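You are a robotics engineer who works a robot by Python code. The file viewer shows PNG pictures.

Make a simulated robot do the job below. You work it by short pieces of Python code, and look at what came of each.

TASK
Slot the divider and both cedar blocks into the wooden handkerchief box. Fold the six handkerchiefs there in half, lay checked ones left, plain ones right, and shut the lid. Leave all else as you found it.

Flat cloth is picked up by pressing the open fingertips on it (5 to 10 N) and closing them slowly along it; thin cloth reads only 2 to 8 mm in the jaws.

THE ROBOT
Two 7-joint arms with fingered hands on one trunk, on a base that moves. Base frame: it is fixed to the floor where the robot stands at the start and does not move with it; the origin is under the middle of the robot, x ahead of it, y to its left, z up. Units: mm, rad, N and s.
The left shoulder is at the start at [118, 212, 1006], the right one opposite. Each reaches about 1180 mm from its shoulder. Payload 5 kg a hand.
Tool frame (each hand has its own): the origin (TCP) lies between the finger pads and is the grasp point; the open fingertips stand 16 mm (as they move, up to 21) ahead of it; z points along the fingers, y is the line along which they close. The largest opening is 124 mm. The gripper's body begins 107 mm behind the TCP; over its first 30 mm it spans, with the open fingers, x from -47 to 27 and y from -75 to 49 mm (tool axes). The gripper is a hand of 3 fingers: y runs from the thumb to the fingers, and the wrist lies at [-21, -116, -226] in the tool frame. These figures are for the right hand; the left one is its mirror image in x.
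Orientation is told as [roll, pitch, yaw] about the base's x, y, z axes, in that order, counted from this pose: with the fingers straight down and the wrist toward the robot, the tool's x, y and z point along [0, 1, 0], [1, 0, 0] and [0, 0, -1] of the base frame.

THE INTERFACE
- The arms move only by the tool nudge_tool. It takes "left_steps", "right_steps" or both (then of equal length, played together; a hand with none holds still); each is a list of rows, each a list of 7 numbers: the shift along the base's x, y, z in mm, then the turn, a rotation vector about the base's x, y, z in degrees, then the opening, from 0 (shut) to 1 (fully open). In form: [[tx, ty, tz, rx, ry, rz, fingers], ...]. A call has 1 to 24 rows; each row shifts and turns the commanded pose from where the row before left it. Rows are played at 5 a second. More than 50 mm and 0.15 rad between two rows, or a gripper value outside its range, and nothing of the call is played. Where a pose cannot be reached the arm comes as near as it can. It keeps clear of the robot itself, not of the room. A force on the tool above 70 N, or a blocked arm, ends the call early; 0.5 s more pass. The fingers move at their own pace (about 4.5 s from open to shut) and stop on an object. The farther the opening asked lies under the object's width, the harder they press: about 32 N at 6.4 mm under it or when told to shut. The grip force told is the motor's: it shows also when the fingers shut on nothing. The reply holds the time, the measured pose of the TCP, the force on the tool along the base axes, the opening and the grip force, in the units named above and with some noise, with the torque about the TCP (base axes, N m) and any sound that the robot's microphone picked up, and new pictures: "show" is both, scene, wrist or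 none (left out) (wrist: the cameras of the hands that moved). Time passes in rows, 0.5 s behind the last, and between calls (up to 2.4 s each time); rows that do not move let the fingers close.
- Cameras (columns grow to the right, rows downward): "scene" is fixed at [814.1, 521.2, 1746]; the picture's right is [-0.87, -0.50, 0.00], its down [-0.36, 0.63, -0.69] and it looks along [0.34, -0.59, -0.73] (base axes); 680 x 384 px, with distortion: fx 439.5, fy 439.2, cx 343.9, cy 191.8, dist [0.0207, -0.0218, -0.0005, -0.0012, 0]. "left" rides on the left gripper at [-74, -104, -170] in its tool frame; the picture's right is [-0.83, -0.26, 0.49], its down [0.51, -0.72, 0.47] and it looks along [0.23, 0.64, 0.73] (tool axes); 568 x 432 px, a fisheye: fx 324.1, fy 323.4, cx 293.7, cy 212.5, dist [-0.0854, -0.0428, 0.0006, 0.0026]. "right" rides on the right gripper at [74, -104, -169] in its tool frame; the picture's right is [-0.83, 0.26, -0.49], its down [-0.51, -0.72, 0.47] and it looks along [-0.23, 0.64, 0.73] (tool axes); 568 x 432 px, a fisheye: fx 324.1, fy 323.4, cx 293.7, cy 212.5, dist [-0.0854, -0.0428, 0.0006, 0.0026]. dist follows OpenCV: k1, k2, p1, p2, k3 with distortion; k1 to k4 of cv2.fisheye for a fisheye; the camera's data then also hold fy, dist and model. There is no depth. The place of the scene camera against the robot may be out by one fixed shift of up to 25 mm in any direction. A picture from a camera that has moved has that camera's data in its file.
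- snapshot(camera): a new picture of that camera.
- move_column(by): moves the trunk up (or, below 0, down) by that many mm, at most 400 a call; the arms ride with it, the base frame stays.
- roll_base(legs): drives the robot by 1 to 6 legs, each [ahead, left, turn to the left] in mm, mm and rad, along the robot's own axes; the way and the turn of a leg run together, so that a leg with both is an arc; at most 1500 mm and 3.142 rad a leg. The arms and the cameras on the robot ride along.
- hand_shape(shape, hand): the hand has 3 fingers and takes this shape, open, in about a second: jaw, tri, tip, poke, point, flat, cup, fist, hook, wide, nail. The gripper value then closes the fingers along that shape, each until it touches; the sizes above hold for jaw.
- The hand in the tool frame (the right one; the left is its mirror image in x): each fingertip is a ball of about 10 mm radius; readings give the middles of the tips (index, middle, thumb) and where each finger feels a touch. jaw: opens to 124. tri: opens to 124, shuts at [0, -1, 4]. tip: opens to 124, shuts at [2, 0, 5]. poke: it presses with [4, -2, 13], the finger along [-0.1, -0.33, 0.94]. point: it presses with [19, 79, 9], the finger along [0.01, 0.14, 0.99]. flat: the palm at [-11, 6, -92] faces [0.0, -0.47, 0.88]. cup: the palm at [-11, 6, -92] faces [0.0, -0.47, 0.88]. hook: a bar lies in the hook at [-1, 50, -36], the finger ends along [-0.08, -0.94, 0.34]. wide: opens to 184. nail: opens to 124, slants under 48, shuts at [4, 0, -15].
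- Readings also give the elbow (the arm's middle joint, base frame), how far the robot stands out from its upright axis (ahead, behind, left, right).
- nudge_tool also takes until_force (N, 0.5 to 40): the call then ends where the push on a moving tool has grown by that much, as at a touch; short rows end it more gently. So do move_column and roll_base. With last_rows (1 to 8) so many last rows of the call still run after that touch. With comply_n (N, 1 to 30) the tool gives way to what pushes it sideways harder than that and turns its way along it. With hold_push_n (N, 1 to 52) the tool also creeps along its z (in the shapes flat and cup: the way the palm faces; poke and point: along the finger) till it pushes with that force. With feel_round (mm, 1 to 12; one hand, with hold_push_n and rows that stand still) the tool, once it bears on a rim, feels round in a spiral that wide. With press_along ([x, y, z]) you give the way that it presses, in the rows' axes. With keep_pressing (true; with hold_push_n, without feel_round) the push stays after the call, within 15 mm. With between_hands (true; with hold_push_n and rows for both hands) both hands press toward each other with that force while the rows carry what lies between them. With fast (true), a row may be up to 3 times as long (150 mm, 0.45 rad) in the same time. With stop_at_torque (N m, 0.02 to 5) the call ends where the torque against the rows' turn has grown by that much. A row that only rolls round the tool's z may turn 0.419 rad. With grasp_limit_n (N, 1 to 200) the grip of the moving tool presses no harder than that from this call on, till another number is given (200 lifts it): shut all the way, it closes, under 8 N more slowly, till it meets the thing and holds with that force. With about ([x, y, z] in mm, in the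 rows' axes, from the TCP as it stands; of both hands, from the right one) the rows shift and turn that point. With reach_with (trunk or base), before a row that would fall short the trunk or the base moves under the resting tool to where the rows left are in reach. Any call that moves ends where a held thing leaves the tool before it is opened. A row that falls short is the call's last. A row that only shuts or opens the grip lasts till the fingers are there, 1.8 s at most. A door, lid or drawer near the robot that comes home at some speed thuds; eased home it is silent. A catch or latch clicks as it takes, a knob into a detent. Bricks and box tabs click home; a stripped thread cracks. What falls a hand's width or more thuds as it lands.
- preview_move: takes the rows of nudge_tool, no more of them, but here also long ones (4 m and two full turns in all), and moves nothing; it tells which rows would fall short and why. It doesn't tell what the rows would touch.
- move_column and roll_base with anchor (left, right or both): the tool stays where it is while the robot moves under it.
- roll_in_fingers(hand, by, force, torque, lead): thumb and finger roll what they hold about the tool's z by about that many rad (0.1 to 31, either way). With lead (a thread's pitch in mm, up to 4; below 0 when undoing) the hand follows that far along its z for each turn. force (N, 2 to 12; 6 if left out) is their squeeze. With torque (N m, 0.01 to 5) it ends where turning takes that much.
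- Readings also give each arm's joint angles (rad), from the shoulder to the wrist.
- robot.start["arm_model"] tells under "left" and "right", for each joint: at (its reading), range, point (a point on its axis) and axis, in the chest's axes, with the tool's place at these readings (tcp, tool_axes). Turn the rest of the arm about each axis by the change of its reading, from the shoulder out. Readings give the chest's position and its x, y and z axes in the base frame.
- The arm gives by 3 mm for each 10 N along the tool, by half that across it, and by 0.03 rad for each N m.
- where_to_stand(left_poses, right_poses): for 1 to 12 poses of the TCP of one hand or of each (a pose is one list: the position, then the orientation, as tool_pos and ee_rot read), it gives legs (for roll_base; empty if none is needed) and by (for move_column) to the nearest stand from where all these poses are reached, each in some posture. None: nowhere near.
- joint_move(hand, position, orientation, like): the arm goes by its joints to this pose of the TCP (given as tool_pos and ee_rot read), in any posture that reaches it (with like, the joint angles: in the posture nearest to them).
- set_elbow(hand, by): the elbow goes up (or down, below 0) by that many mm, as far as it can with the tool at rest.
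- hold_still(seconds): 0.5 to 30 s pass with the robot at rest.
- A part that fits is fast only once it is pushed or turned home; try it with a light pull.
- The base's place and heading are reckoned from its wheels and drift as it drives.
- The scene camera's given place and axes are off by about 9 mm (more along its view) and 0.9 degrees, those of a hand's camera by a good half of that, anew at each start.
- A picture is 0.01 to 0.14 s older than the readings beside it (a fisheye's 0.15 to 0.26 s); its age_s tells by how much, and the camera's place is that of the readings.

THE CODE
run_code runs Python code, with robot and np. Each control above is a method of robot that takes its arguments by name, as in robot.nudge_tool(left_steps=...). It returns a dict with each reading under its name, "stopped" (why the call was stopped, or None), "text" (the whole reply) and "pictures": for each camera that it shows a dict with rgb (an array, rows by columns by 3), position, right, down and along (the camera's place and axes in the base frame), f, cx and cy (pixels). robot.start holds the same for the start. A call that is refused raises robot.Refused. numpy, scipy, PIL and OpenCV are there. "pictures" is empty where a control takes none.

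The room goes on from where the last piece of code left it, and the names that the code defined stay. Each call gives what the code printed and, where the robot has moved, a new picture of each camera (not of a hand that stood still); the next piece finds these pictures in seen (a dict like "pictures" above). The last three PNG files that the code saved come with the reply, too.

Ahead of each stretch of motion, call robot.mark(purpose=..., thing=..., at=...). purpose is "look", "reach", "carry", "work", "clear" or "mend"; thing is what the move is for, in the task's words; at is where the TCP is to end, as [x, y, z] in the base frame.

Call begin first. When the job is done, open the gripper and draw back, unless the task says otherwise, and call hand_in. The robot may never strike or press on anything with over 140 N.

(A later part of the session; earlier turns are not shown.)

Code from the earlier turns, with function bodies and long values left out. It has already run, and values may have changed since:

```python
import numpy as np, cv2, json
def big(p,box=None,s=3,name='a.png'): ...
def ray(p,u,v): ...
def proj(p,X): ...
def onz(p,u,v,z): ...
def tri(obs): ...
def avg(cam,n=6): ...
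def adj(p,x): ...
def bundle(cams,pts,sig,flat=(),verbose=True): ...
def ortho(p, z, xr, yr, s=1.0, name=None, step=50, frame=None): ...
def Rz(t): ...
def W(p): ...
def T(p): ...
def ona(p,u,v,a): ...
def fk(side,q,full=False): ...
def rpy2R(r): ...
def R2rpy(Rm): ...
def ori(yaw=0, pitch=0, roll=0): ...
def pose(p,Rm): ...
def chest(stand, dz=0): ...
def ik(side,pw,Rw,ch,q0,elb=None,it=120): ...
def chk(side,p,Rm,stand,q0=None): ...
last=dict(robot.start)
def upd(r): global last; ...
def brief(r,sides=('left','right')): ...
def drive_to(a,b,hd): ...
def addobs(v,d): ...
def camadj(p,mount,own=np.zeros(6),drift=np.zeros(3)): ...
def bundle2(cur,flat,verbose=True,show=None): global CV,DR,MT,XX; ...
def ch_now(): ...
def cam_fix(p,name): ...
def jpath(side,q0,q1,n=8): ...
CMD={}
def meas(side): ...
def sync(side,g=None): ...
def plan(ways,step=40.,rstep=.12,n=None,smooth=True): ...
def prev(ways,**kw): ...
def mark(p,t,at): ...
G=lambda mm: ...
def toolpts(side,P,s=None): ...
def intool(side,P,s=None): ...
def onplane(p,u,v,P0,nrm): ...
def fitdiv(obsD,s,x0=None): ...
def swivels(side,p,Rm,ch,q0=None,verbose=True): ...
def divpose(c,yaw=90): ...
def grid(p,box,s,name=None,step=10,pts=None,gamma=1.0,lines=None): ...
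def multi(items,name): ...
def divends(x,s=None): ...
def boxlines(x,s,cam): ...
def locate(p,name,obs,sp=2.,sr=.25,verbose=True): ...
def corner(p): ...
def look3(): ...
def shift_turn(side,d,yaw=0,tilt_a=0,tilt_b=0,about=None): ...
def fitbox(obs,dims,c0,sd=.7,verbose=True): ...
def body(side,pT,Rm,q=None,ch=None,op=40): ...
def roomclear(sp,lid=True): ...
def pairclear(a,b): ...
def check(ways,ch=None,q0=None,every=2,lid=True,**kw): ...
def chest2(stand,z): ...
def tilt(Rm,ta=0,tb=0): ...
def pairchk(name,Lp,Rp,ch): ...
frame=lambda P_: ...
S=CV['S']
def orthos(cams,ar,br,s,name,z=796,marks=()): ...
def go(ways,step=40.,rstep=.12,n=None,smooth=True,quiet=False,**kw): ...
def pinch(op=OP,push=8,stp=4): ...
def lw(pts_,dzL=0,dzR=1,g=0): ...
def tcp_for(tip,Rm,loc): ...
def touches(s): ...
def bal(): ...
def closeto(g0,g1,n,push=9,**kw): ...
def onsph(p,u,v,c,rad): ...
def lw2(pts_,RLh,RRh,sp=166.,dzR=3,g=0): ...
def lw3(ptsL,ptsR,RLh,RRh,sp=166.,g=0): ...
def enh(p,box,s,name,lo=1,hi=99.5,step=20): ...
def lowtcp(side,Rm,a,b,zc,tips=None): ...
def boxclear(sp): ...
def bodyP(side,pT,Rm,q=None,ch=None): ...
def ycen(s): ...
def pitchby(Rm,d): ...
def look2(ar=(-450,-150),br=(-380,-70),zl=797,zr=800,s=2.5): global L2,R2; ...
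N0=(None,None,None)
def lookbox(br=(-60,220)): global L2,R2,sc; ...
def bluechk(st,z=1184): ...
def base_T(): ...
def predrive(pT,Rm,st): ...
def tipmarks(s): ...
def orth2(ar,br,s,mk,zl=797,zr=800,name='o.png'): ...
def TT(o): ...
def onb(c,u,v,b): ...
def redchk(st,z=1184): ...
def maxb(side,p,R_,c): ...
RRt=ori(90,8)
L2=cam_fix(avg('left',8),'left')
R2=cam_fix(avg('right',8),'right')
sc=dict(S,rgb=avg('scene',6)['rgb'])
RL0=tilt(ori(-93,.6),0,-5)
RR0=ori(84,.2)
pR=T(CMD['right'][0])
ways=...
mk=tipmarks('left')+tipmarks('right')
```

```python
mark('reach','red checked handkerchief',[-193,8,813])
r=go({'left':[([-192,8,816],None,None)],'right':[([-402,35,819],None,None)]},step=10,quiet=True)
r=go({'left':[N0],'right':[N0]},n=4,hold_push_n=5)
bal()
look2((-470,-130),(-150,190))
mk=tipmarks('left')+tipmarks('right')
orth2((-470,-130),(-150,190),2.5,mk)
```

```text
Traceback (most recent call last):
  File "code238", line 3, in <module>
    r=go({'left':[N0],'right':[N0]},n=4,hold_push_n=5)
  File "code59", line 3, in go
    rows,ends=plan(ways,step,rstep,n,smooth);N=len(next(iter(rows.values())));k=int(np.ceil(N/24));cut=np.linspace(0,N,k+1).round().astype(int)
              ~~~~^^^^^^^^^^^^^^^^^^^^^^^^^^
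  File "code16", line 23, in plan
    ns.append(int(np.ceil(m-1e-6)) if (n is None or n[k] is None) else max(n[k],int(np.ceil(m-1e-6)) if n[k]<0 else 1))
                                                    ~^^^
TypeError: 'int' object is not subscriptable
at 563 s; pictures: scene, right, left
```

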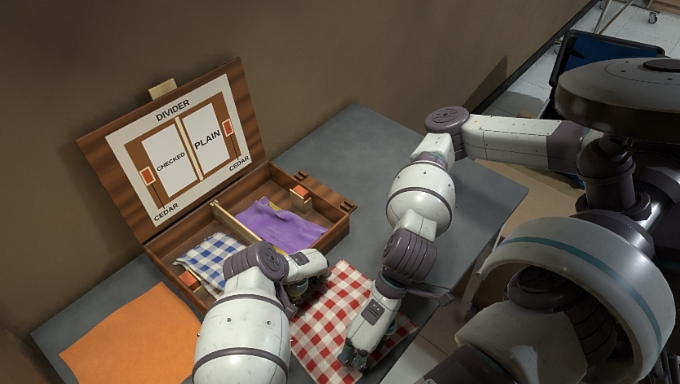

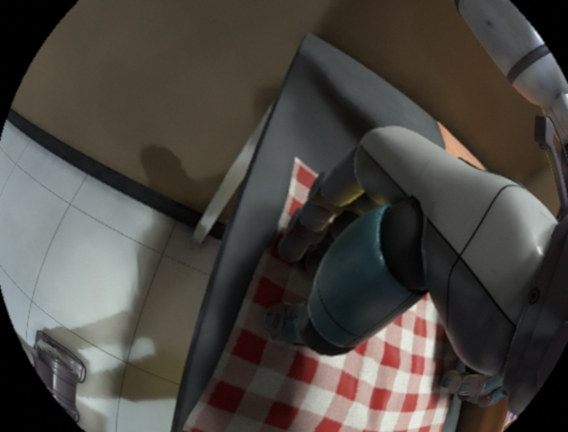

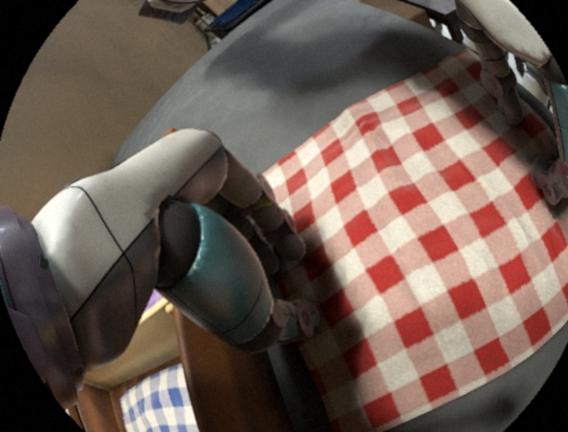

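```python
r=go({'left':[N0],'right':[N0]},n=[4],hold_push_n=5)
bal()
look2((-470,-130),(-150,190))
mk=tipmarks('left')+tipmarks('right')
orth2((-470,-130),(-150,190),2.5,mk)
```

```text
t 564.7 stopped: None
  l T [-190.9    7.8  813.9] rpy [  4.8  -0.4 -92.9] F [0.2 0.2 4.1] open 32.2 grip 0.0 elb [-516.  404. 1124.] q [1.43, 1.44, -1.14, 2.12, 1.89, -0.95, -1.09]
  r T [-400.9   34.   817.6] rpy [ 0.  -0.4 83.9] F [ 1.3 -0.2  3.4] open 32.2 grip 0.1 elb [-236. -497.  990.] q [1.73, 0.03, -1.63, 2.14, 0.85, -1.16, 0.59]
   | left_mean force: [-0.34, 0.4, 3.45]
   | left_touch: [[-13.2, 26.0, 15.9], -, [-5.4, -31.1, 15.8]]
   | right_mean force: [1.05, -0.47, 3.91]
   | right_touch: [-, -, [4.6, -31.1, 16.0]]
   | left joints allow a turn about the tool's z of: [2.618, -1.745]
   | right joints allow a turn about the tool's z of: [1.745, -2.094]
left F [ 0.5 -0.2 -4.1] load centre y 16 [True, False, True] open 32.2  [[-8.4, 25.2, 5.6], [16.0, 25.3, 5.4], [-0.3, -26.1, 2.7]]
right F [-1.3 -0.  -3.4] load centre y -16 [False, False, True] open 32.2  [[7.9, 24.5, 5.1], [-14.9, 25.1, 4.7], [0.2, -27.0, 4.2]]
at 565 s; pictures: scene, m.png, o.png
```

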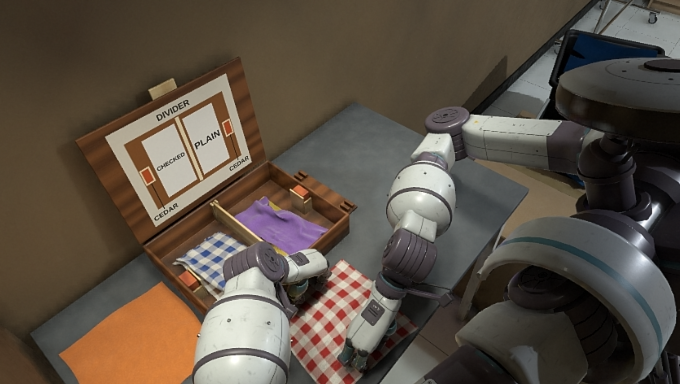

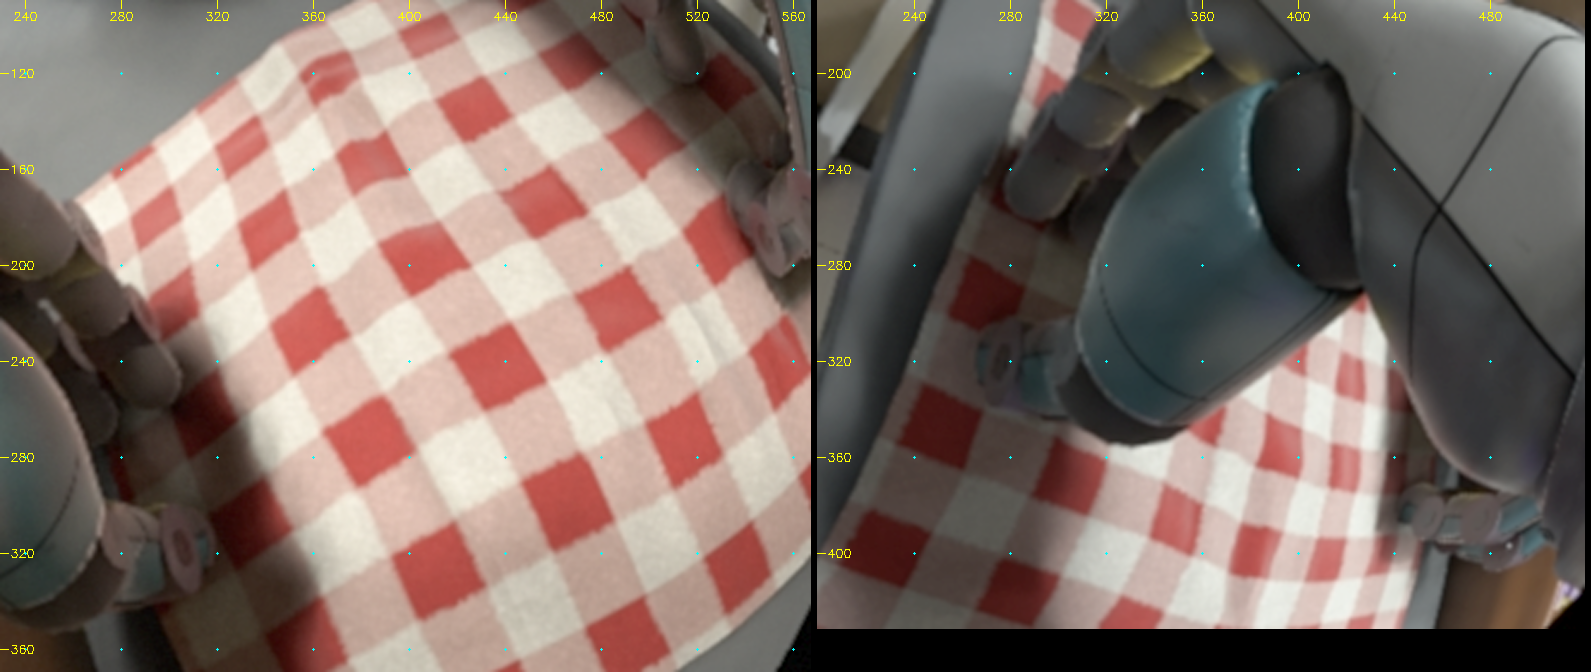

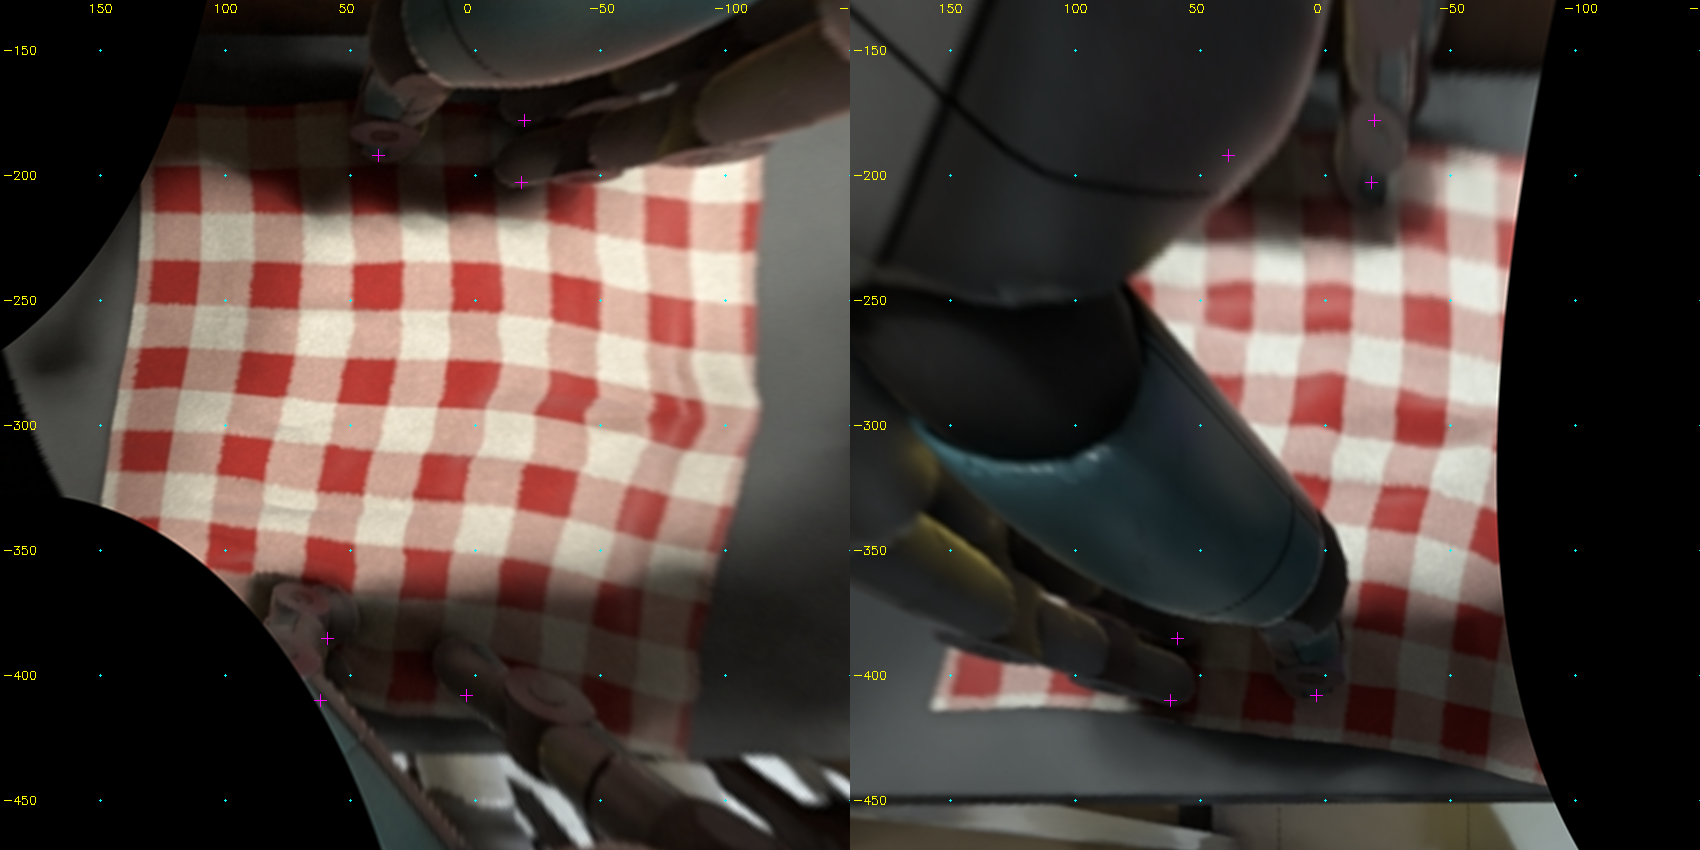

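```python
RL1=tilt(ori(-93,.8),0,-5);RR1=ori(84,-.25)
zl=T(CMD['left'][0])[2];zr=T(CMD['right'][0])[2];print(zl,zr)
r=go({'left':[(None,RL1,None),N0],'right':[([-400,35,820],RR1,None),([-396,35,817],None,None)]},n=[1,2],quiet=True)
r=go({'left':[N0],'right':[N0]},n=[4],hold_push_n=5.5)
bal()
```

```text
812.67 816.58
t 567.0 stopped: None
  l T [-191.     7.9  814.2] rpy [  4.8  -0.5 -92.9] F [-0.6  1.2  5.8] open 32.3 grip 0.1 elb [-516.  404. 1124.] q [1.43, 1.44, -1.14, 2.12, 1.89, -0.95, -1.09]
  r T [-395.4   34.   817.5] rpy [ 0.   0.1 83.9] F [-1.5 -0.4  6.5] open 31.8 grip 0.0 elb [-235. -497.  992.] q [1.74, 0.03, -1.63, 2.13, 0.87, -1.16, 0.58]
   | left_mean force: [-0.53, 0.7, 5.03]
   | left_touch: [[-13.1, 26.1, 16.6], -, -]
   | right_mean force: [-0.94, -0.12, 5.07]
   | right_touch: [[14.6, 25.8, 16.0], -, -]
   | left joints allow a turn about the tool's z of: [2.618, -1.222]
   | right joints allow a turn about the tool's z of: [1.745, -1.92]
left F [-0.2 -1.1 -5.8] load centre y 19 [True, False, False] open 32.3  [[-8.4, 25.2, 5.6], [16.0, 25.3, 5.4], [0.0, -27.4, 2.6]]
right F [ 1.4 -0.5 -6.5] load centre y 2 [True, False, False] open 31.8  [[8.4, 24.9, 5.1], [-14.9, 25.1, 4.7], [0.2, -27.0, 4.2]]
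at 567 s; pictures: scene, right
```

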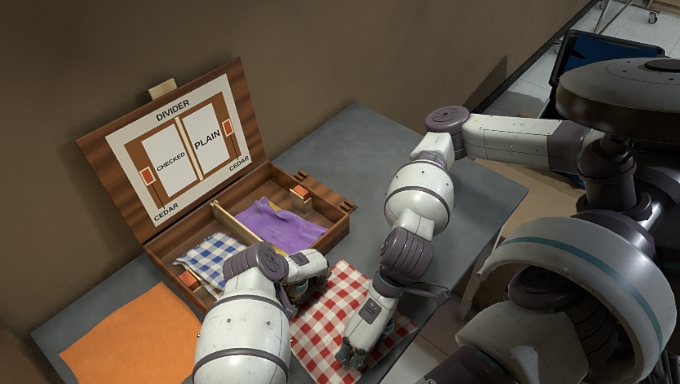

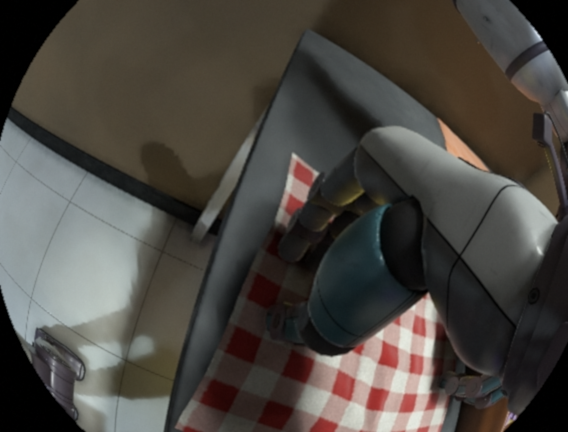

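```python
print(last['t'])
RL1=tilt(ori(-93,1.2),0,-5);RR1=ori(84,0.0)
r=go({'left':[(None,RL1,None),N0],'right':[(None,RR1,None),N0]},n=[1,3],hold_push_n=5.5)
bal()
```

```text
567.0
t 568.3 stopped: None
  l T [-191.2    7.7  814.1] rpy [  5.2  -0.7 -92.9] F [-0.5  0.6  7. ] open 31.4 grip 0.1 elb [-517.  405. 1124.] q [1.43, 1.44, -1.14, 2.13, 1.89, -0.94, -1.1]
  r T [-395.3   33.8  817.5] rpy [ 0.2 -0.1 84. ] F [-0.3 -1.1  5. ] open 31.7 grip 0.0 elb [-236. -498.  992.] q [1.74, 0.03, -1.63, 2.13, 0.87, -1.16, 0.57]
   | left_mean force: [-0.07, 0.88, 6.16]
   | left_touch: [[-13.3, 27.7, 15.9], -, [-4.7, -31.6, 15.5]]
   | right_mean force: [-1.17, -0.51, 4.46]
   | right_touch: [[13.1, 25.6, 15.8], -, -]
   | left joints allow a turn about the tool's z of: [2.618, -1.745]
   | right joints allow a turn about the tool's z of: [1.745, -2.094]
left F [ 0.1 -0.5 -7. ] load centre y -9 [True, False, True] open 31.4  [[-7.8, 25.2, 4.3], [16.0, 25.3, 5.4], [-0.1, -27.0, 3.9]]
right F [ 0.2 -1.1 -5. ] load centre y -4 [True, False, False] open 31.7  [[8.5, 25.3, 5.3], [-14.9, 25.1, 4.7], [0.2, -27.0, 4.2]]
at 568 s; pictures: scene
```

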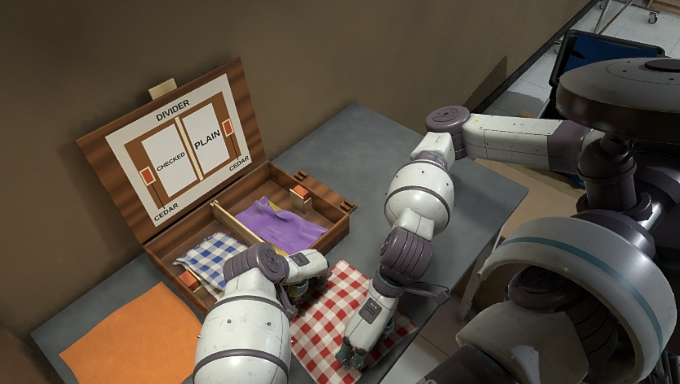

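```python
RR1=ori(84,0.2)
r=go({'left':[N0,N0],'right':[(None,RR1,None),N0]},n=[1,2],hold_push_n=5.5,quiet=True)
bal()
tl,tr=touches('left'),touches('right')
if tr[2] and (tr[0] or tr[1]) and tl[2] and (tl[0] or tl[1]):
    mark('work','red checked handkerchief',[-191,8,814])
    r=go({'left':[(None,None,0)],'right':[(None,None,0)]},n=[12],hold_push_n=5,grasp_limit_n=7.5)
    bal()
look2((-470,-130),(-150,190))
```

```text
left F [-0.6  0.2 -4.9] load centre y -7 [True, False, True] open 31.6  [[-7.8, 25.2, 4.3], [16.0, 25.3, 5.4], [-0.1, -27.0, 3.9]]
right F [ 0.  -0.9 -4.6] load centre y -13 [False, False, True] open 32.2  [[9.0, 25.5, 5.3], [-14.9, 25.1, 4.7], [-0.4, -26.7, 3.7]]
at 569 s; pictures: scene, m.png, o.png
```

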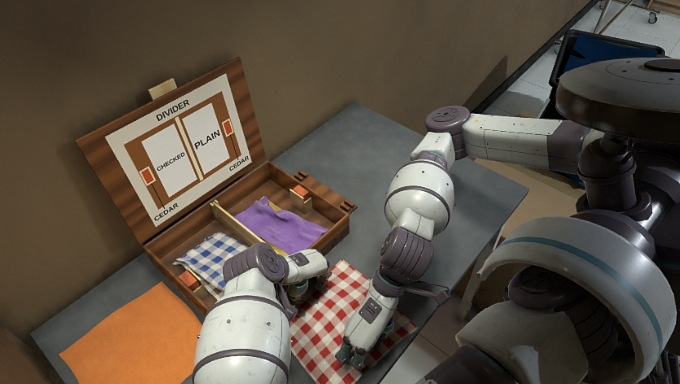

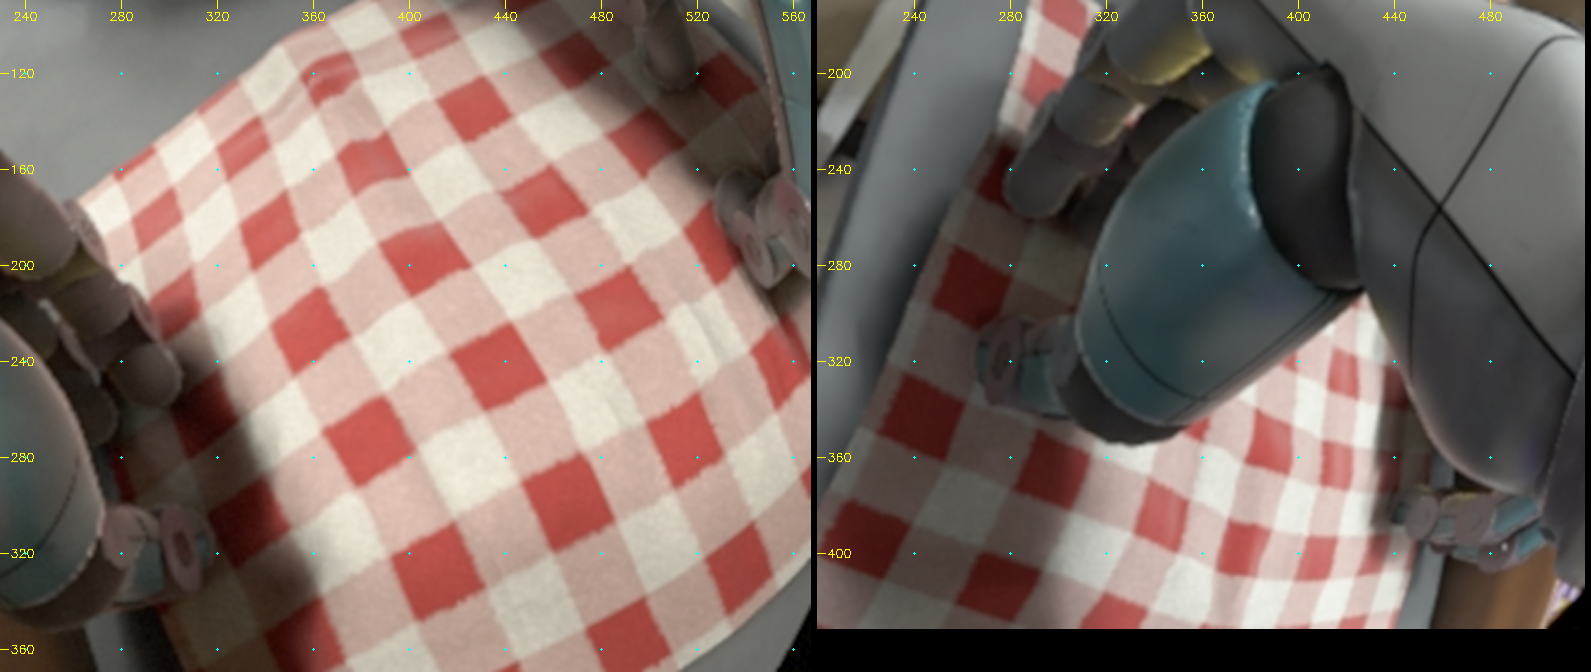

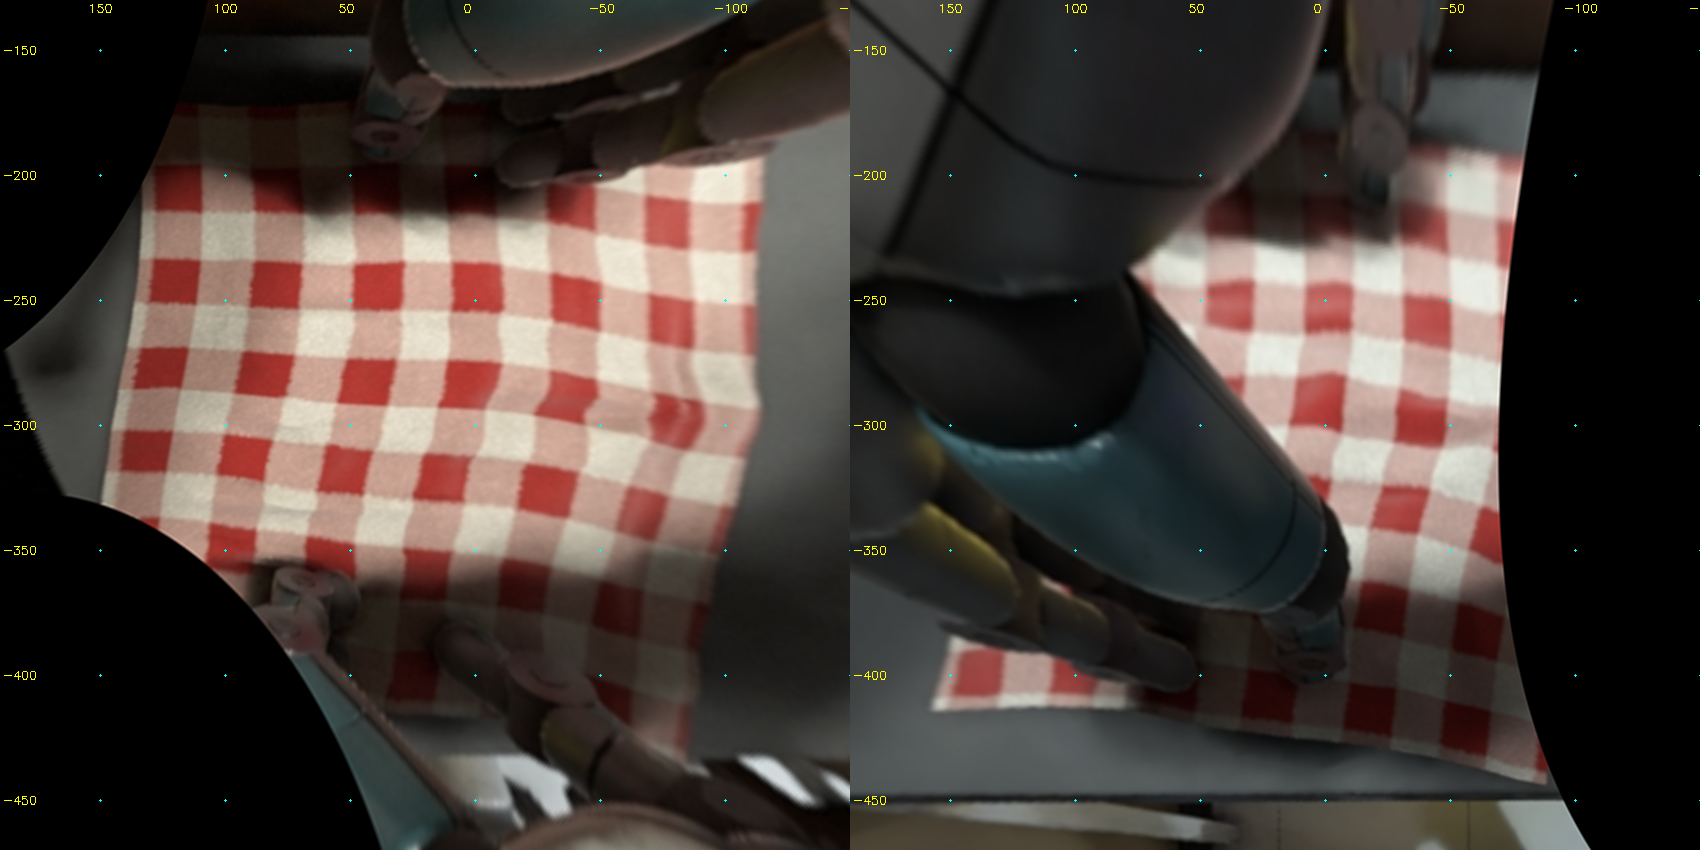

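```python
RR1=ori(84,0.1)
mark('work','red checked handkerchief',[-191,8,814])
r=go({'left':[N0,(None,None,0)],'right':[(None,RR1,None),(None,None,0)]},n=[2,12],hold_push_n=5.5,grasp_limit_n=7.5)
bal()
look2((-470,-130),(-150,190))
```

```text
t 574.2 stopped: None
  l T [-190.9    7.4  814.2] rpy [  5.2  -0.8 -92.9] F [-0.5  0.6  4.2] open 0.0 grip 7.0 elb [-517.  405. 1124.] q [1.42, 1.44, -1.14, 2.13, 1.89, -0.94, -1.1]
  r T [-395.5   34.2  817.8] rpy [ 0.1  0.  84. ] F [-0.4  2.3  5.2] open 0.0 grip 7.6 elb [-236. -498.  992.] q [1.74, 0.03, -1.63, 2.13, 0.87, -1.16, 0.58]
   | left_mean force: [-0.53, 0.81, 4.33]
   | right_mean force: [-0.36, 2.2, 5.28]
   | left joints allow a turn about the tool's z of: [2.618, -1.745]
   | right joints allow a turn about the tool's z of: [1.745, -2.094]
left F [-0.2 -0.5 -4.2] load centre y -6 [False, False, False] open 0.0  [[-9.1, 3.5, 5.4], [15.1, 0.8, 4.6], [1.3, -8.4, 3.6]]
right F [ 0.7  2.2 -5.2] load centre y -32 [False, False, False] open 0.0  [[7.1, 2.8, 5.4], [-15.4, 1.3, 4.6], [-0.6, -7.9, 4.2]]
at 575 s; pictures: scene, right, left, m.png, o.png
```

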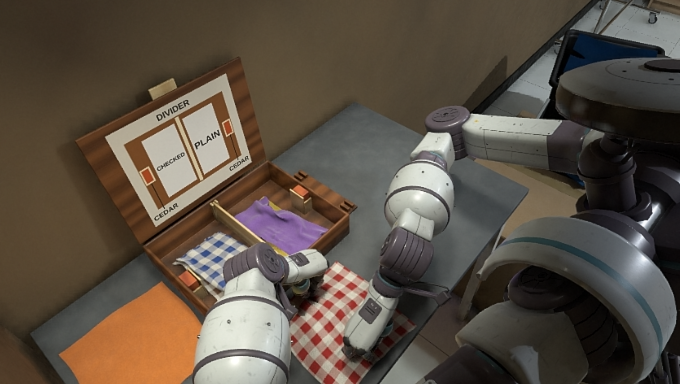

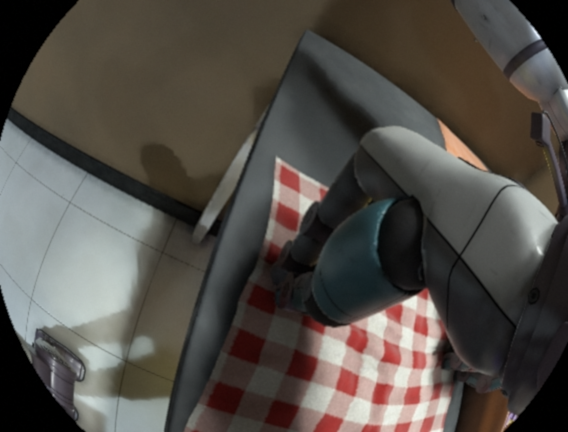

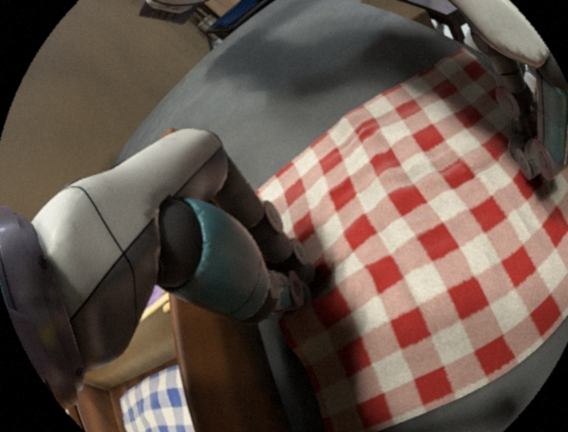

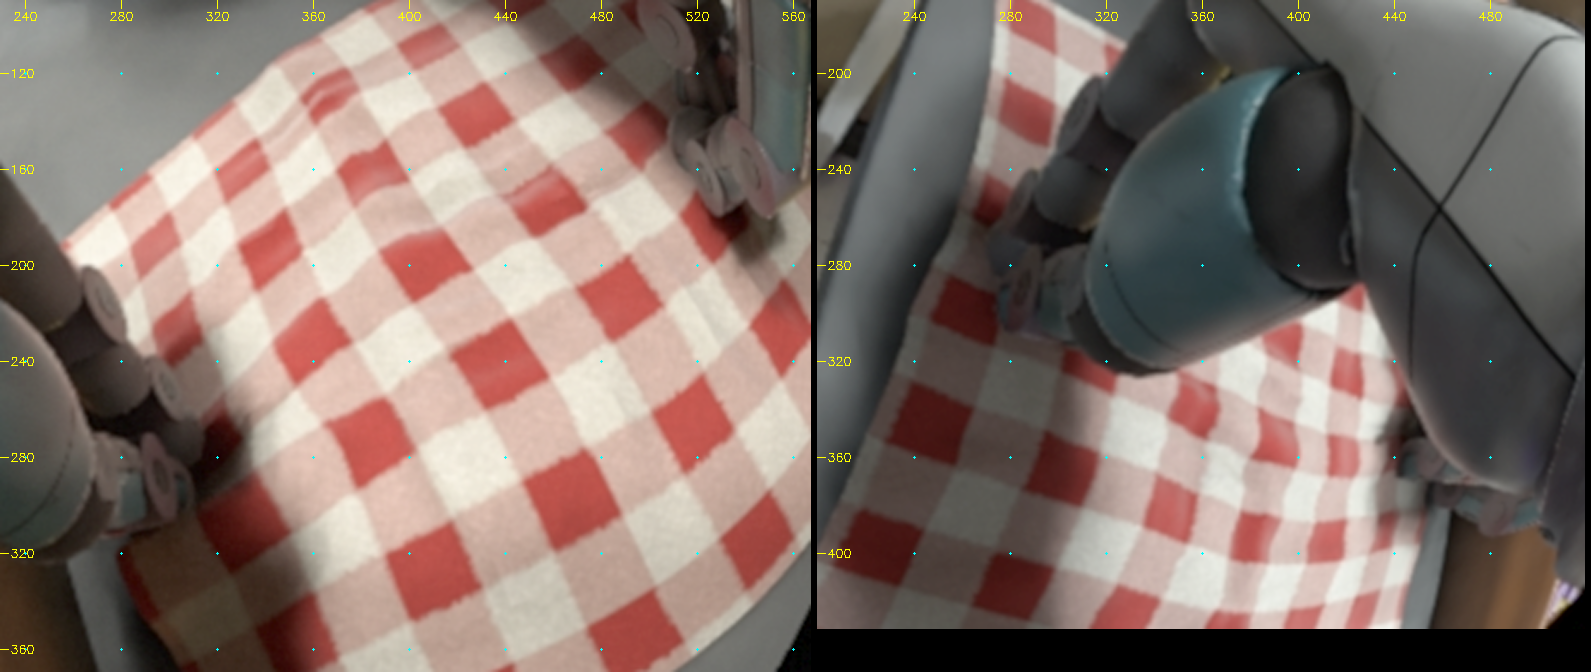

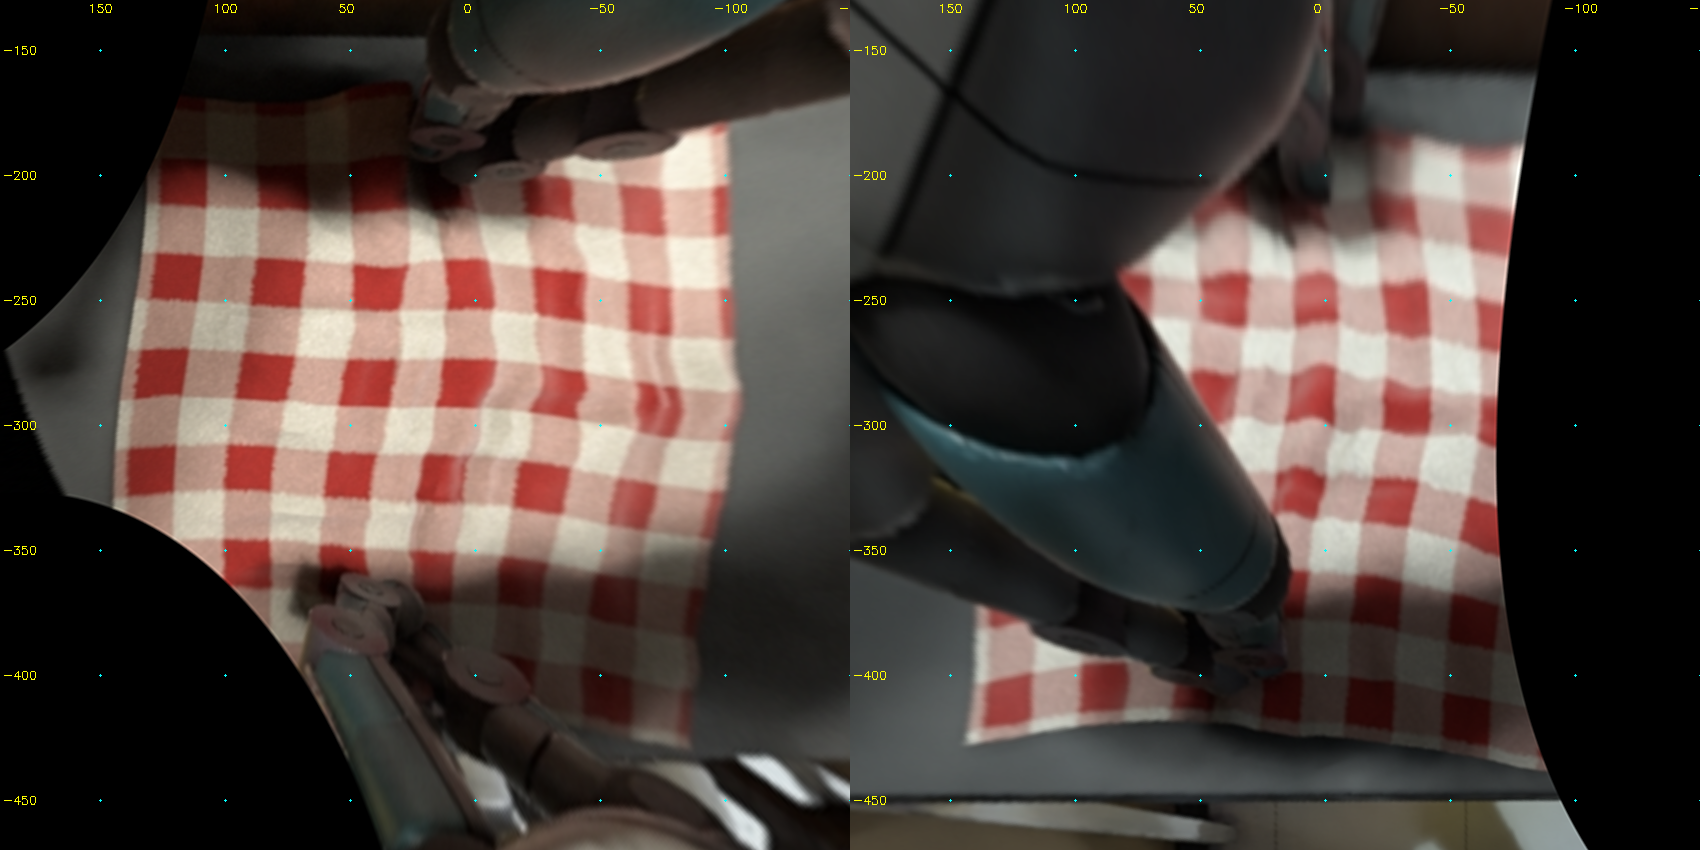

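```python
mark('carry','red checked handkerchief',[-191,8,835])
r=go({'left':[([-192,8,817],None,None),([-192,8,833],None,None)],'right':[([-396,35,820],None,None),([-396,35,836],None,None)]},n=[2,3])
bal()
look2((-470,-130),(-150,190))
```

```text
t 576.9 stopped: None
  l T [-190.4    8.   831.8] rpy [  5.2  -0.9 -92.9] F [0.2 0.4 0.5] open 0.0 grip 2.7 elb [-520.  405. 1129.] q [1.44, 1.45, -1.12, 2.14, 1.91, -0.96, -1.08]
  r T [-394.4   33.6  835. ] rpy [ 0.1  0.  84. ] F [ 0.4 -0.   0.4] open 0.0 grip 2.9 elb [-232. -495. 1001.] q [1.76, 0.03, -1.6, 2.14, 0.9, -1.18, 0.58]
   | left joints allow a turn about the tool's z of: [2.618, -1.571]
   | right joints allow a turn about the tool's z of: [1.745, -2.094]
left F [ 0.3 -0.4 -0.5] load centre y nan [False, False, False] open 0.0  [[-9.1, 3.5, 5.4], [14.4, 4.8, 4.8], [0.9, -9.4, 4.5]]
right F [-0.4  0.  -0.4] load centre y nan [False, False, False] open 0.0  [[9.0, 3.7, 5.1], [-15.8, 6.5, 3.7], [-1.1, -10.6, 3.1]]
at 578 s; pictures: scene, right, left, m.png, o.png
```

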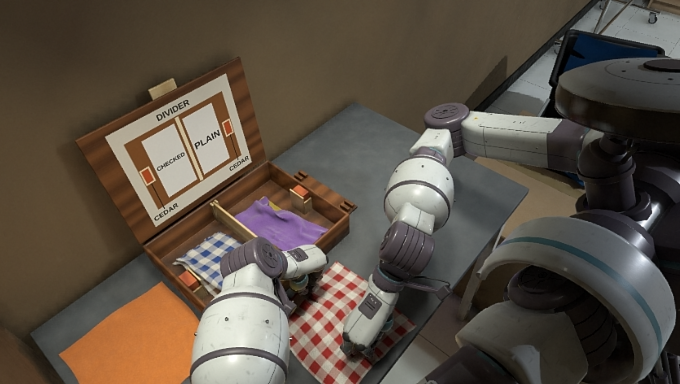

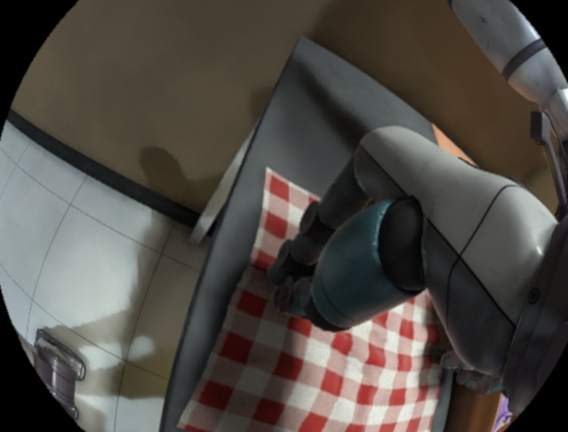

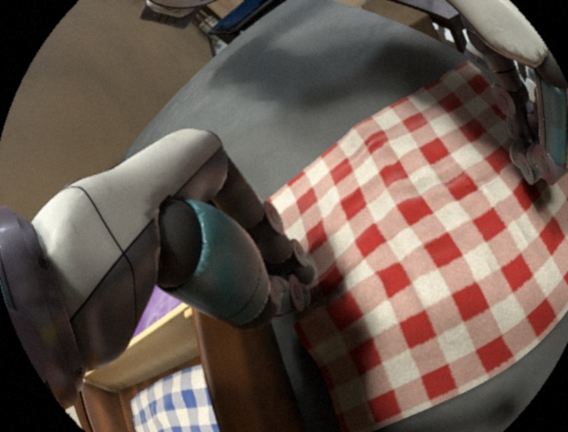

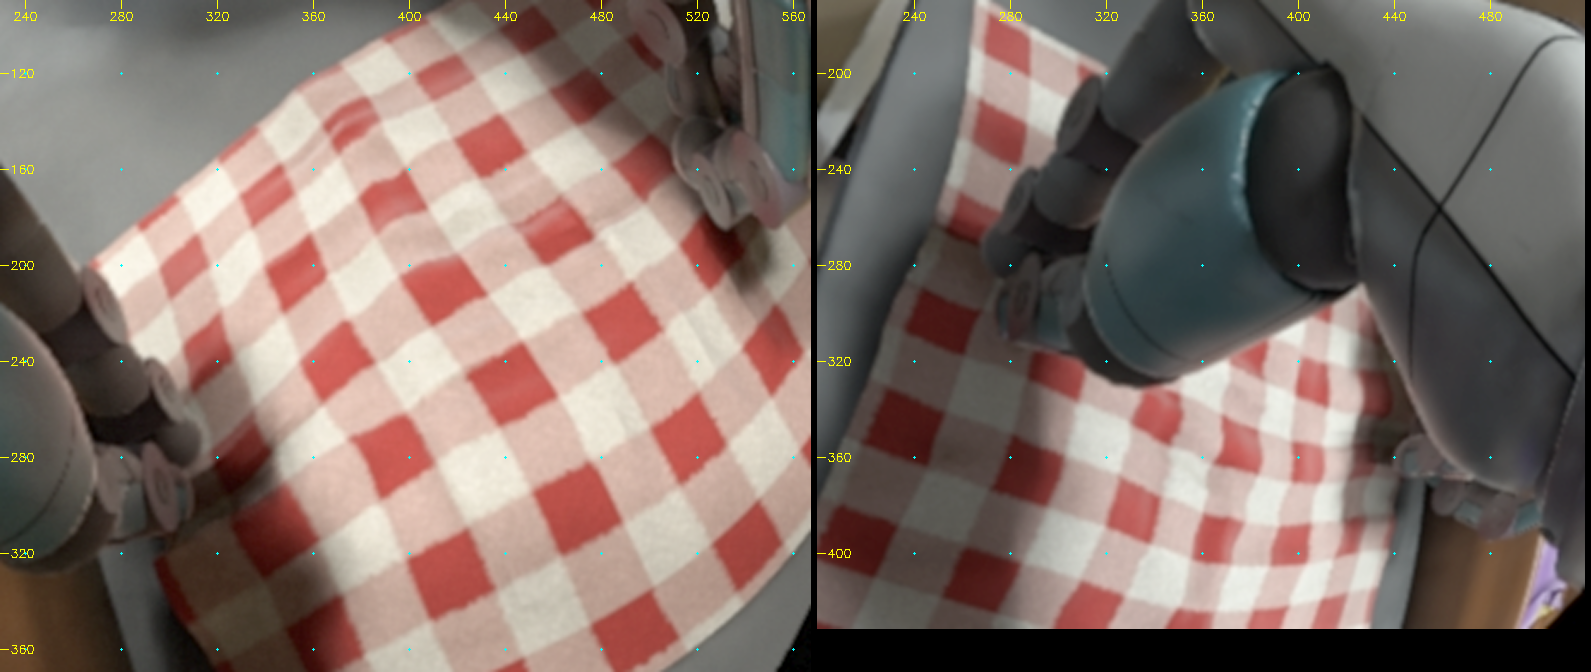

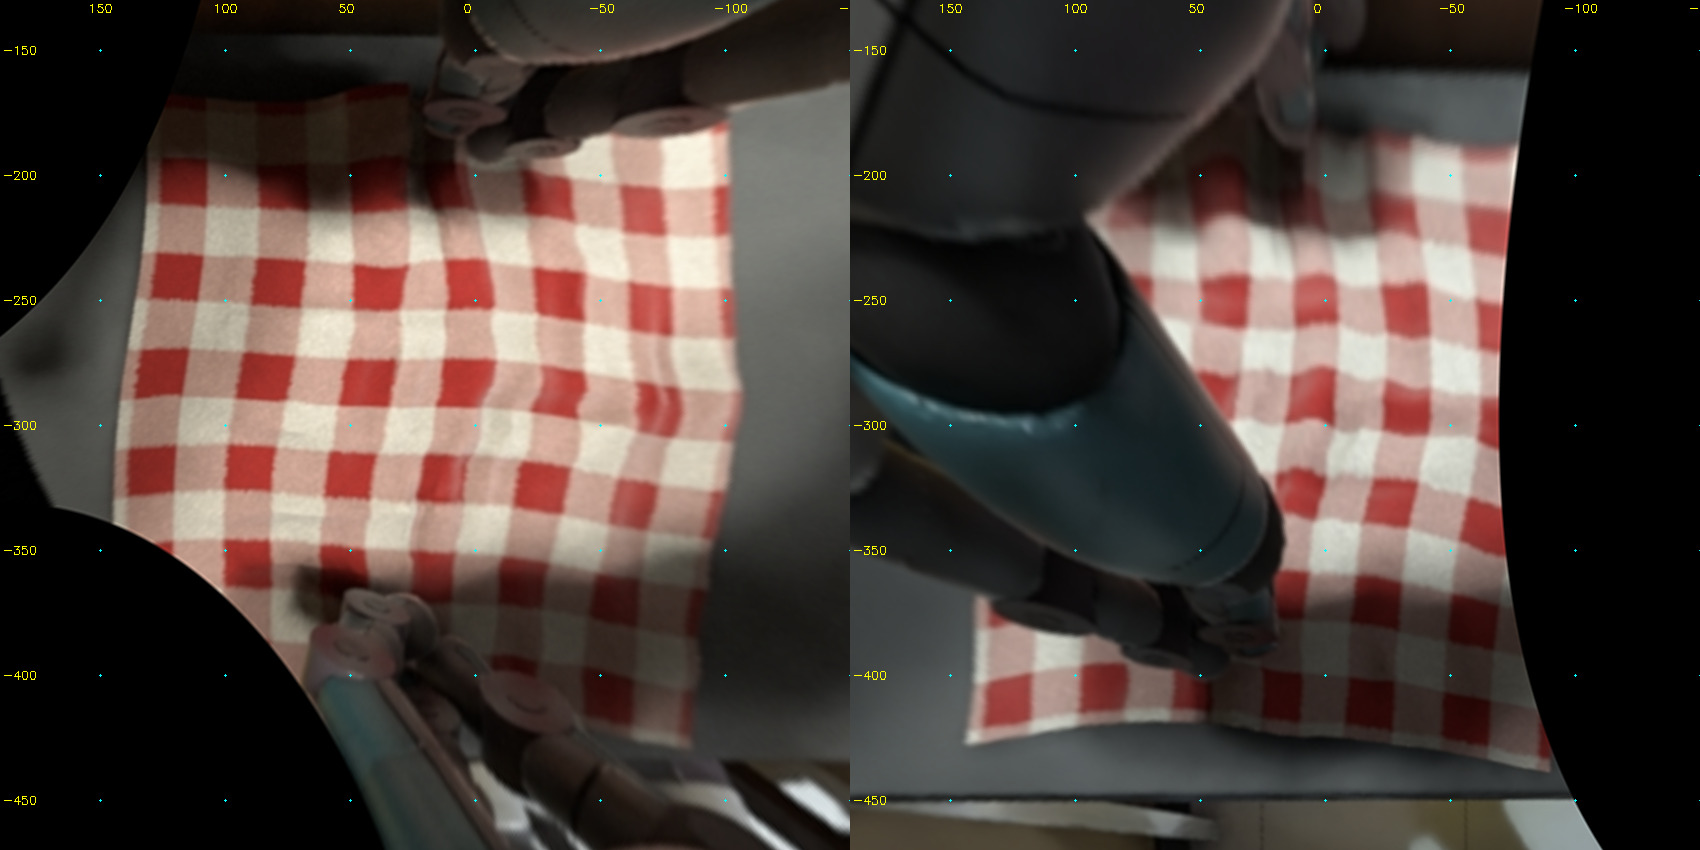

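```python
sc=dict(S,rgb=avg('scene',6)['rgb'])
multi([(L2,(270,210,410,370),5.5,dict(step=20,gamma=.55)),(R2,(215,215,345,375),5.5,dict(step=20,gamma=.55))],'m.png')
multi([(L2,(440,60,568,260),4.4,dict(step=20,gamma=.55)),(R2,(350,280,490,432),5.5,dict(step=20,gamma=.55))],'o.png')
print(T(L2['position']),T(R2['position']))
```

```text
[-272.6  123.9  993.5] [-474.9  -60.6 1005.6]
at 580 s; pictures: m.png, o.png
```

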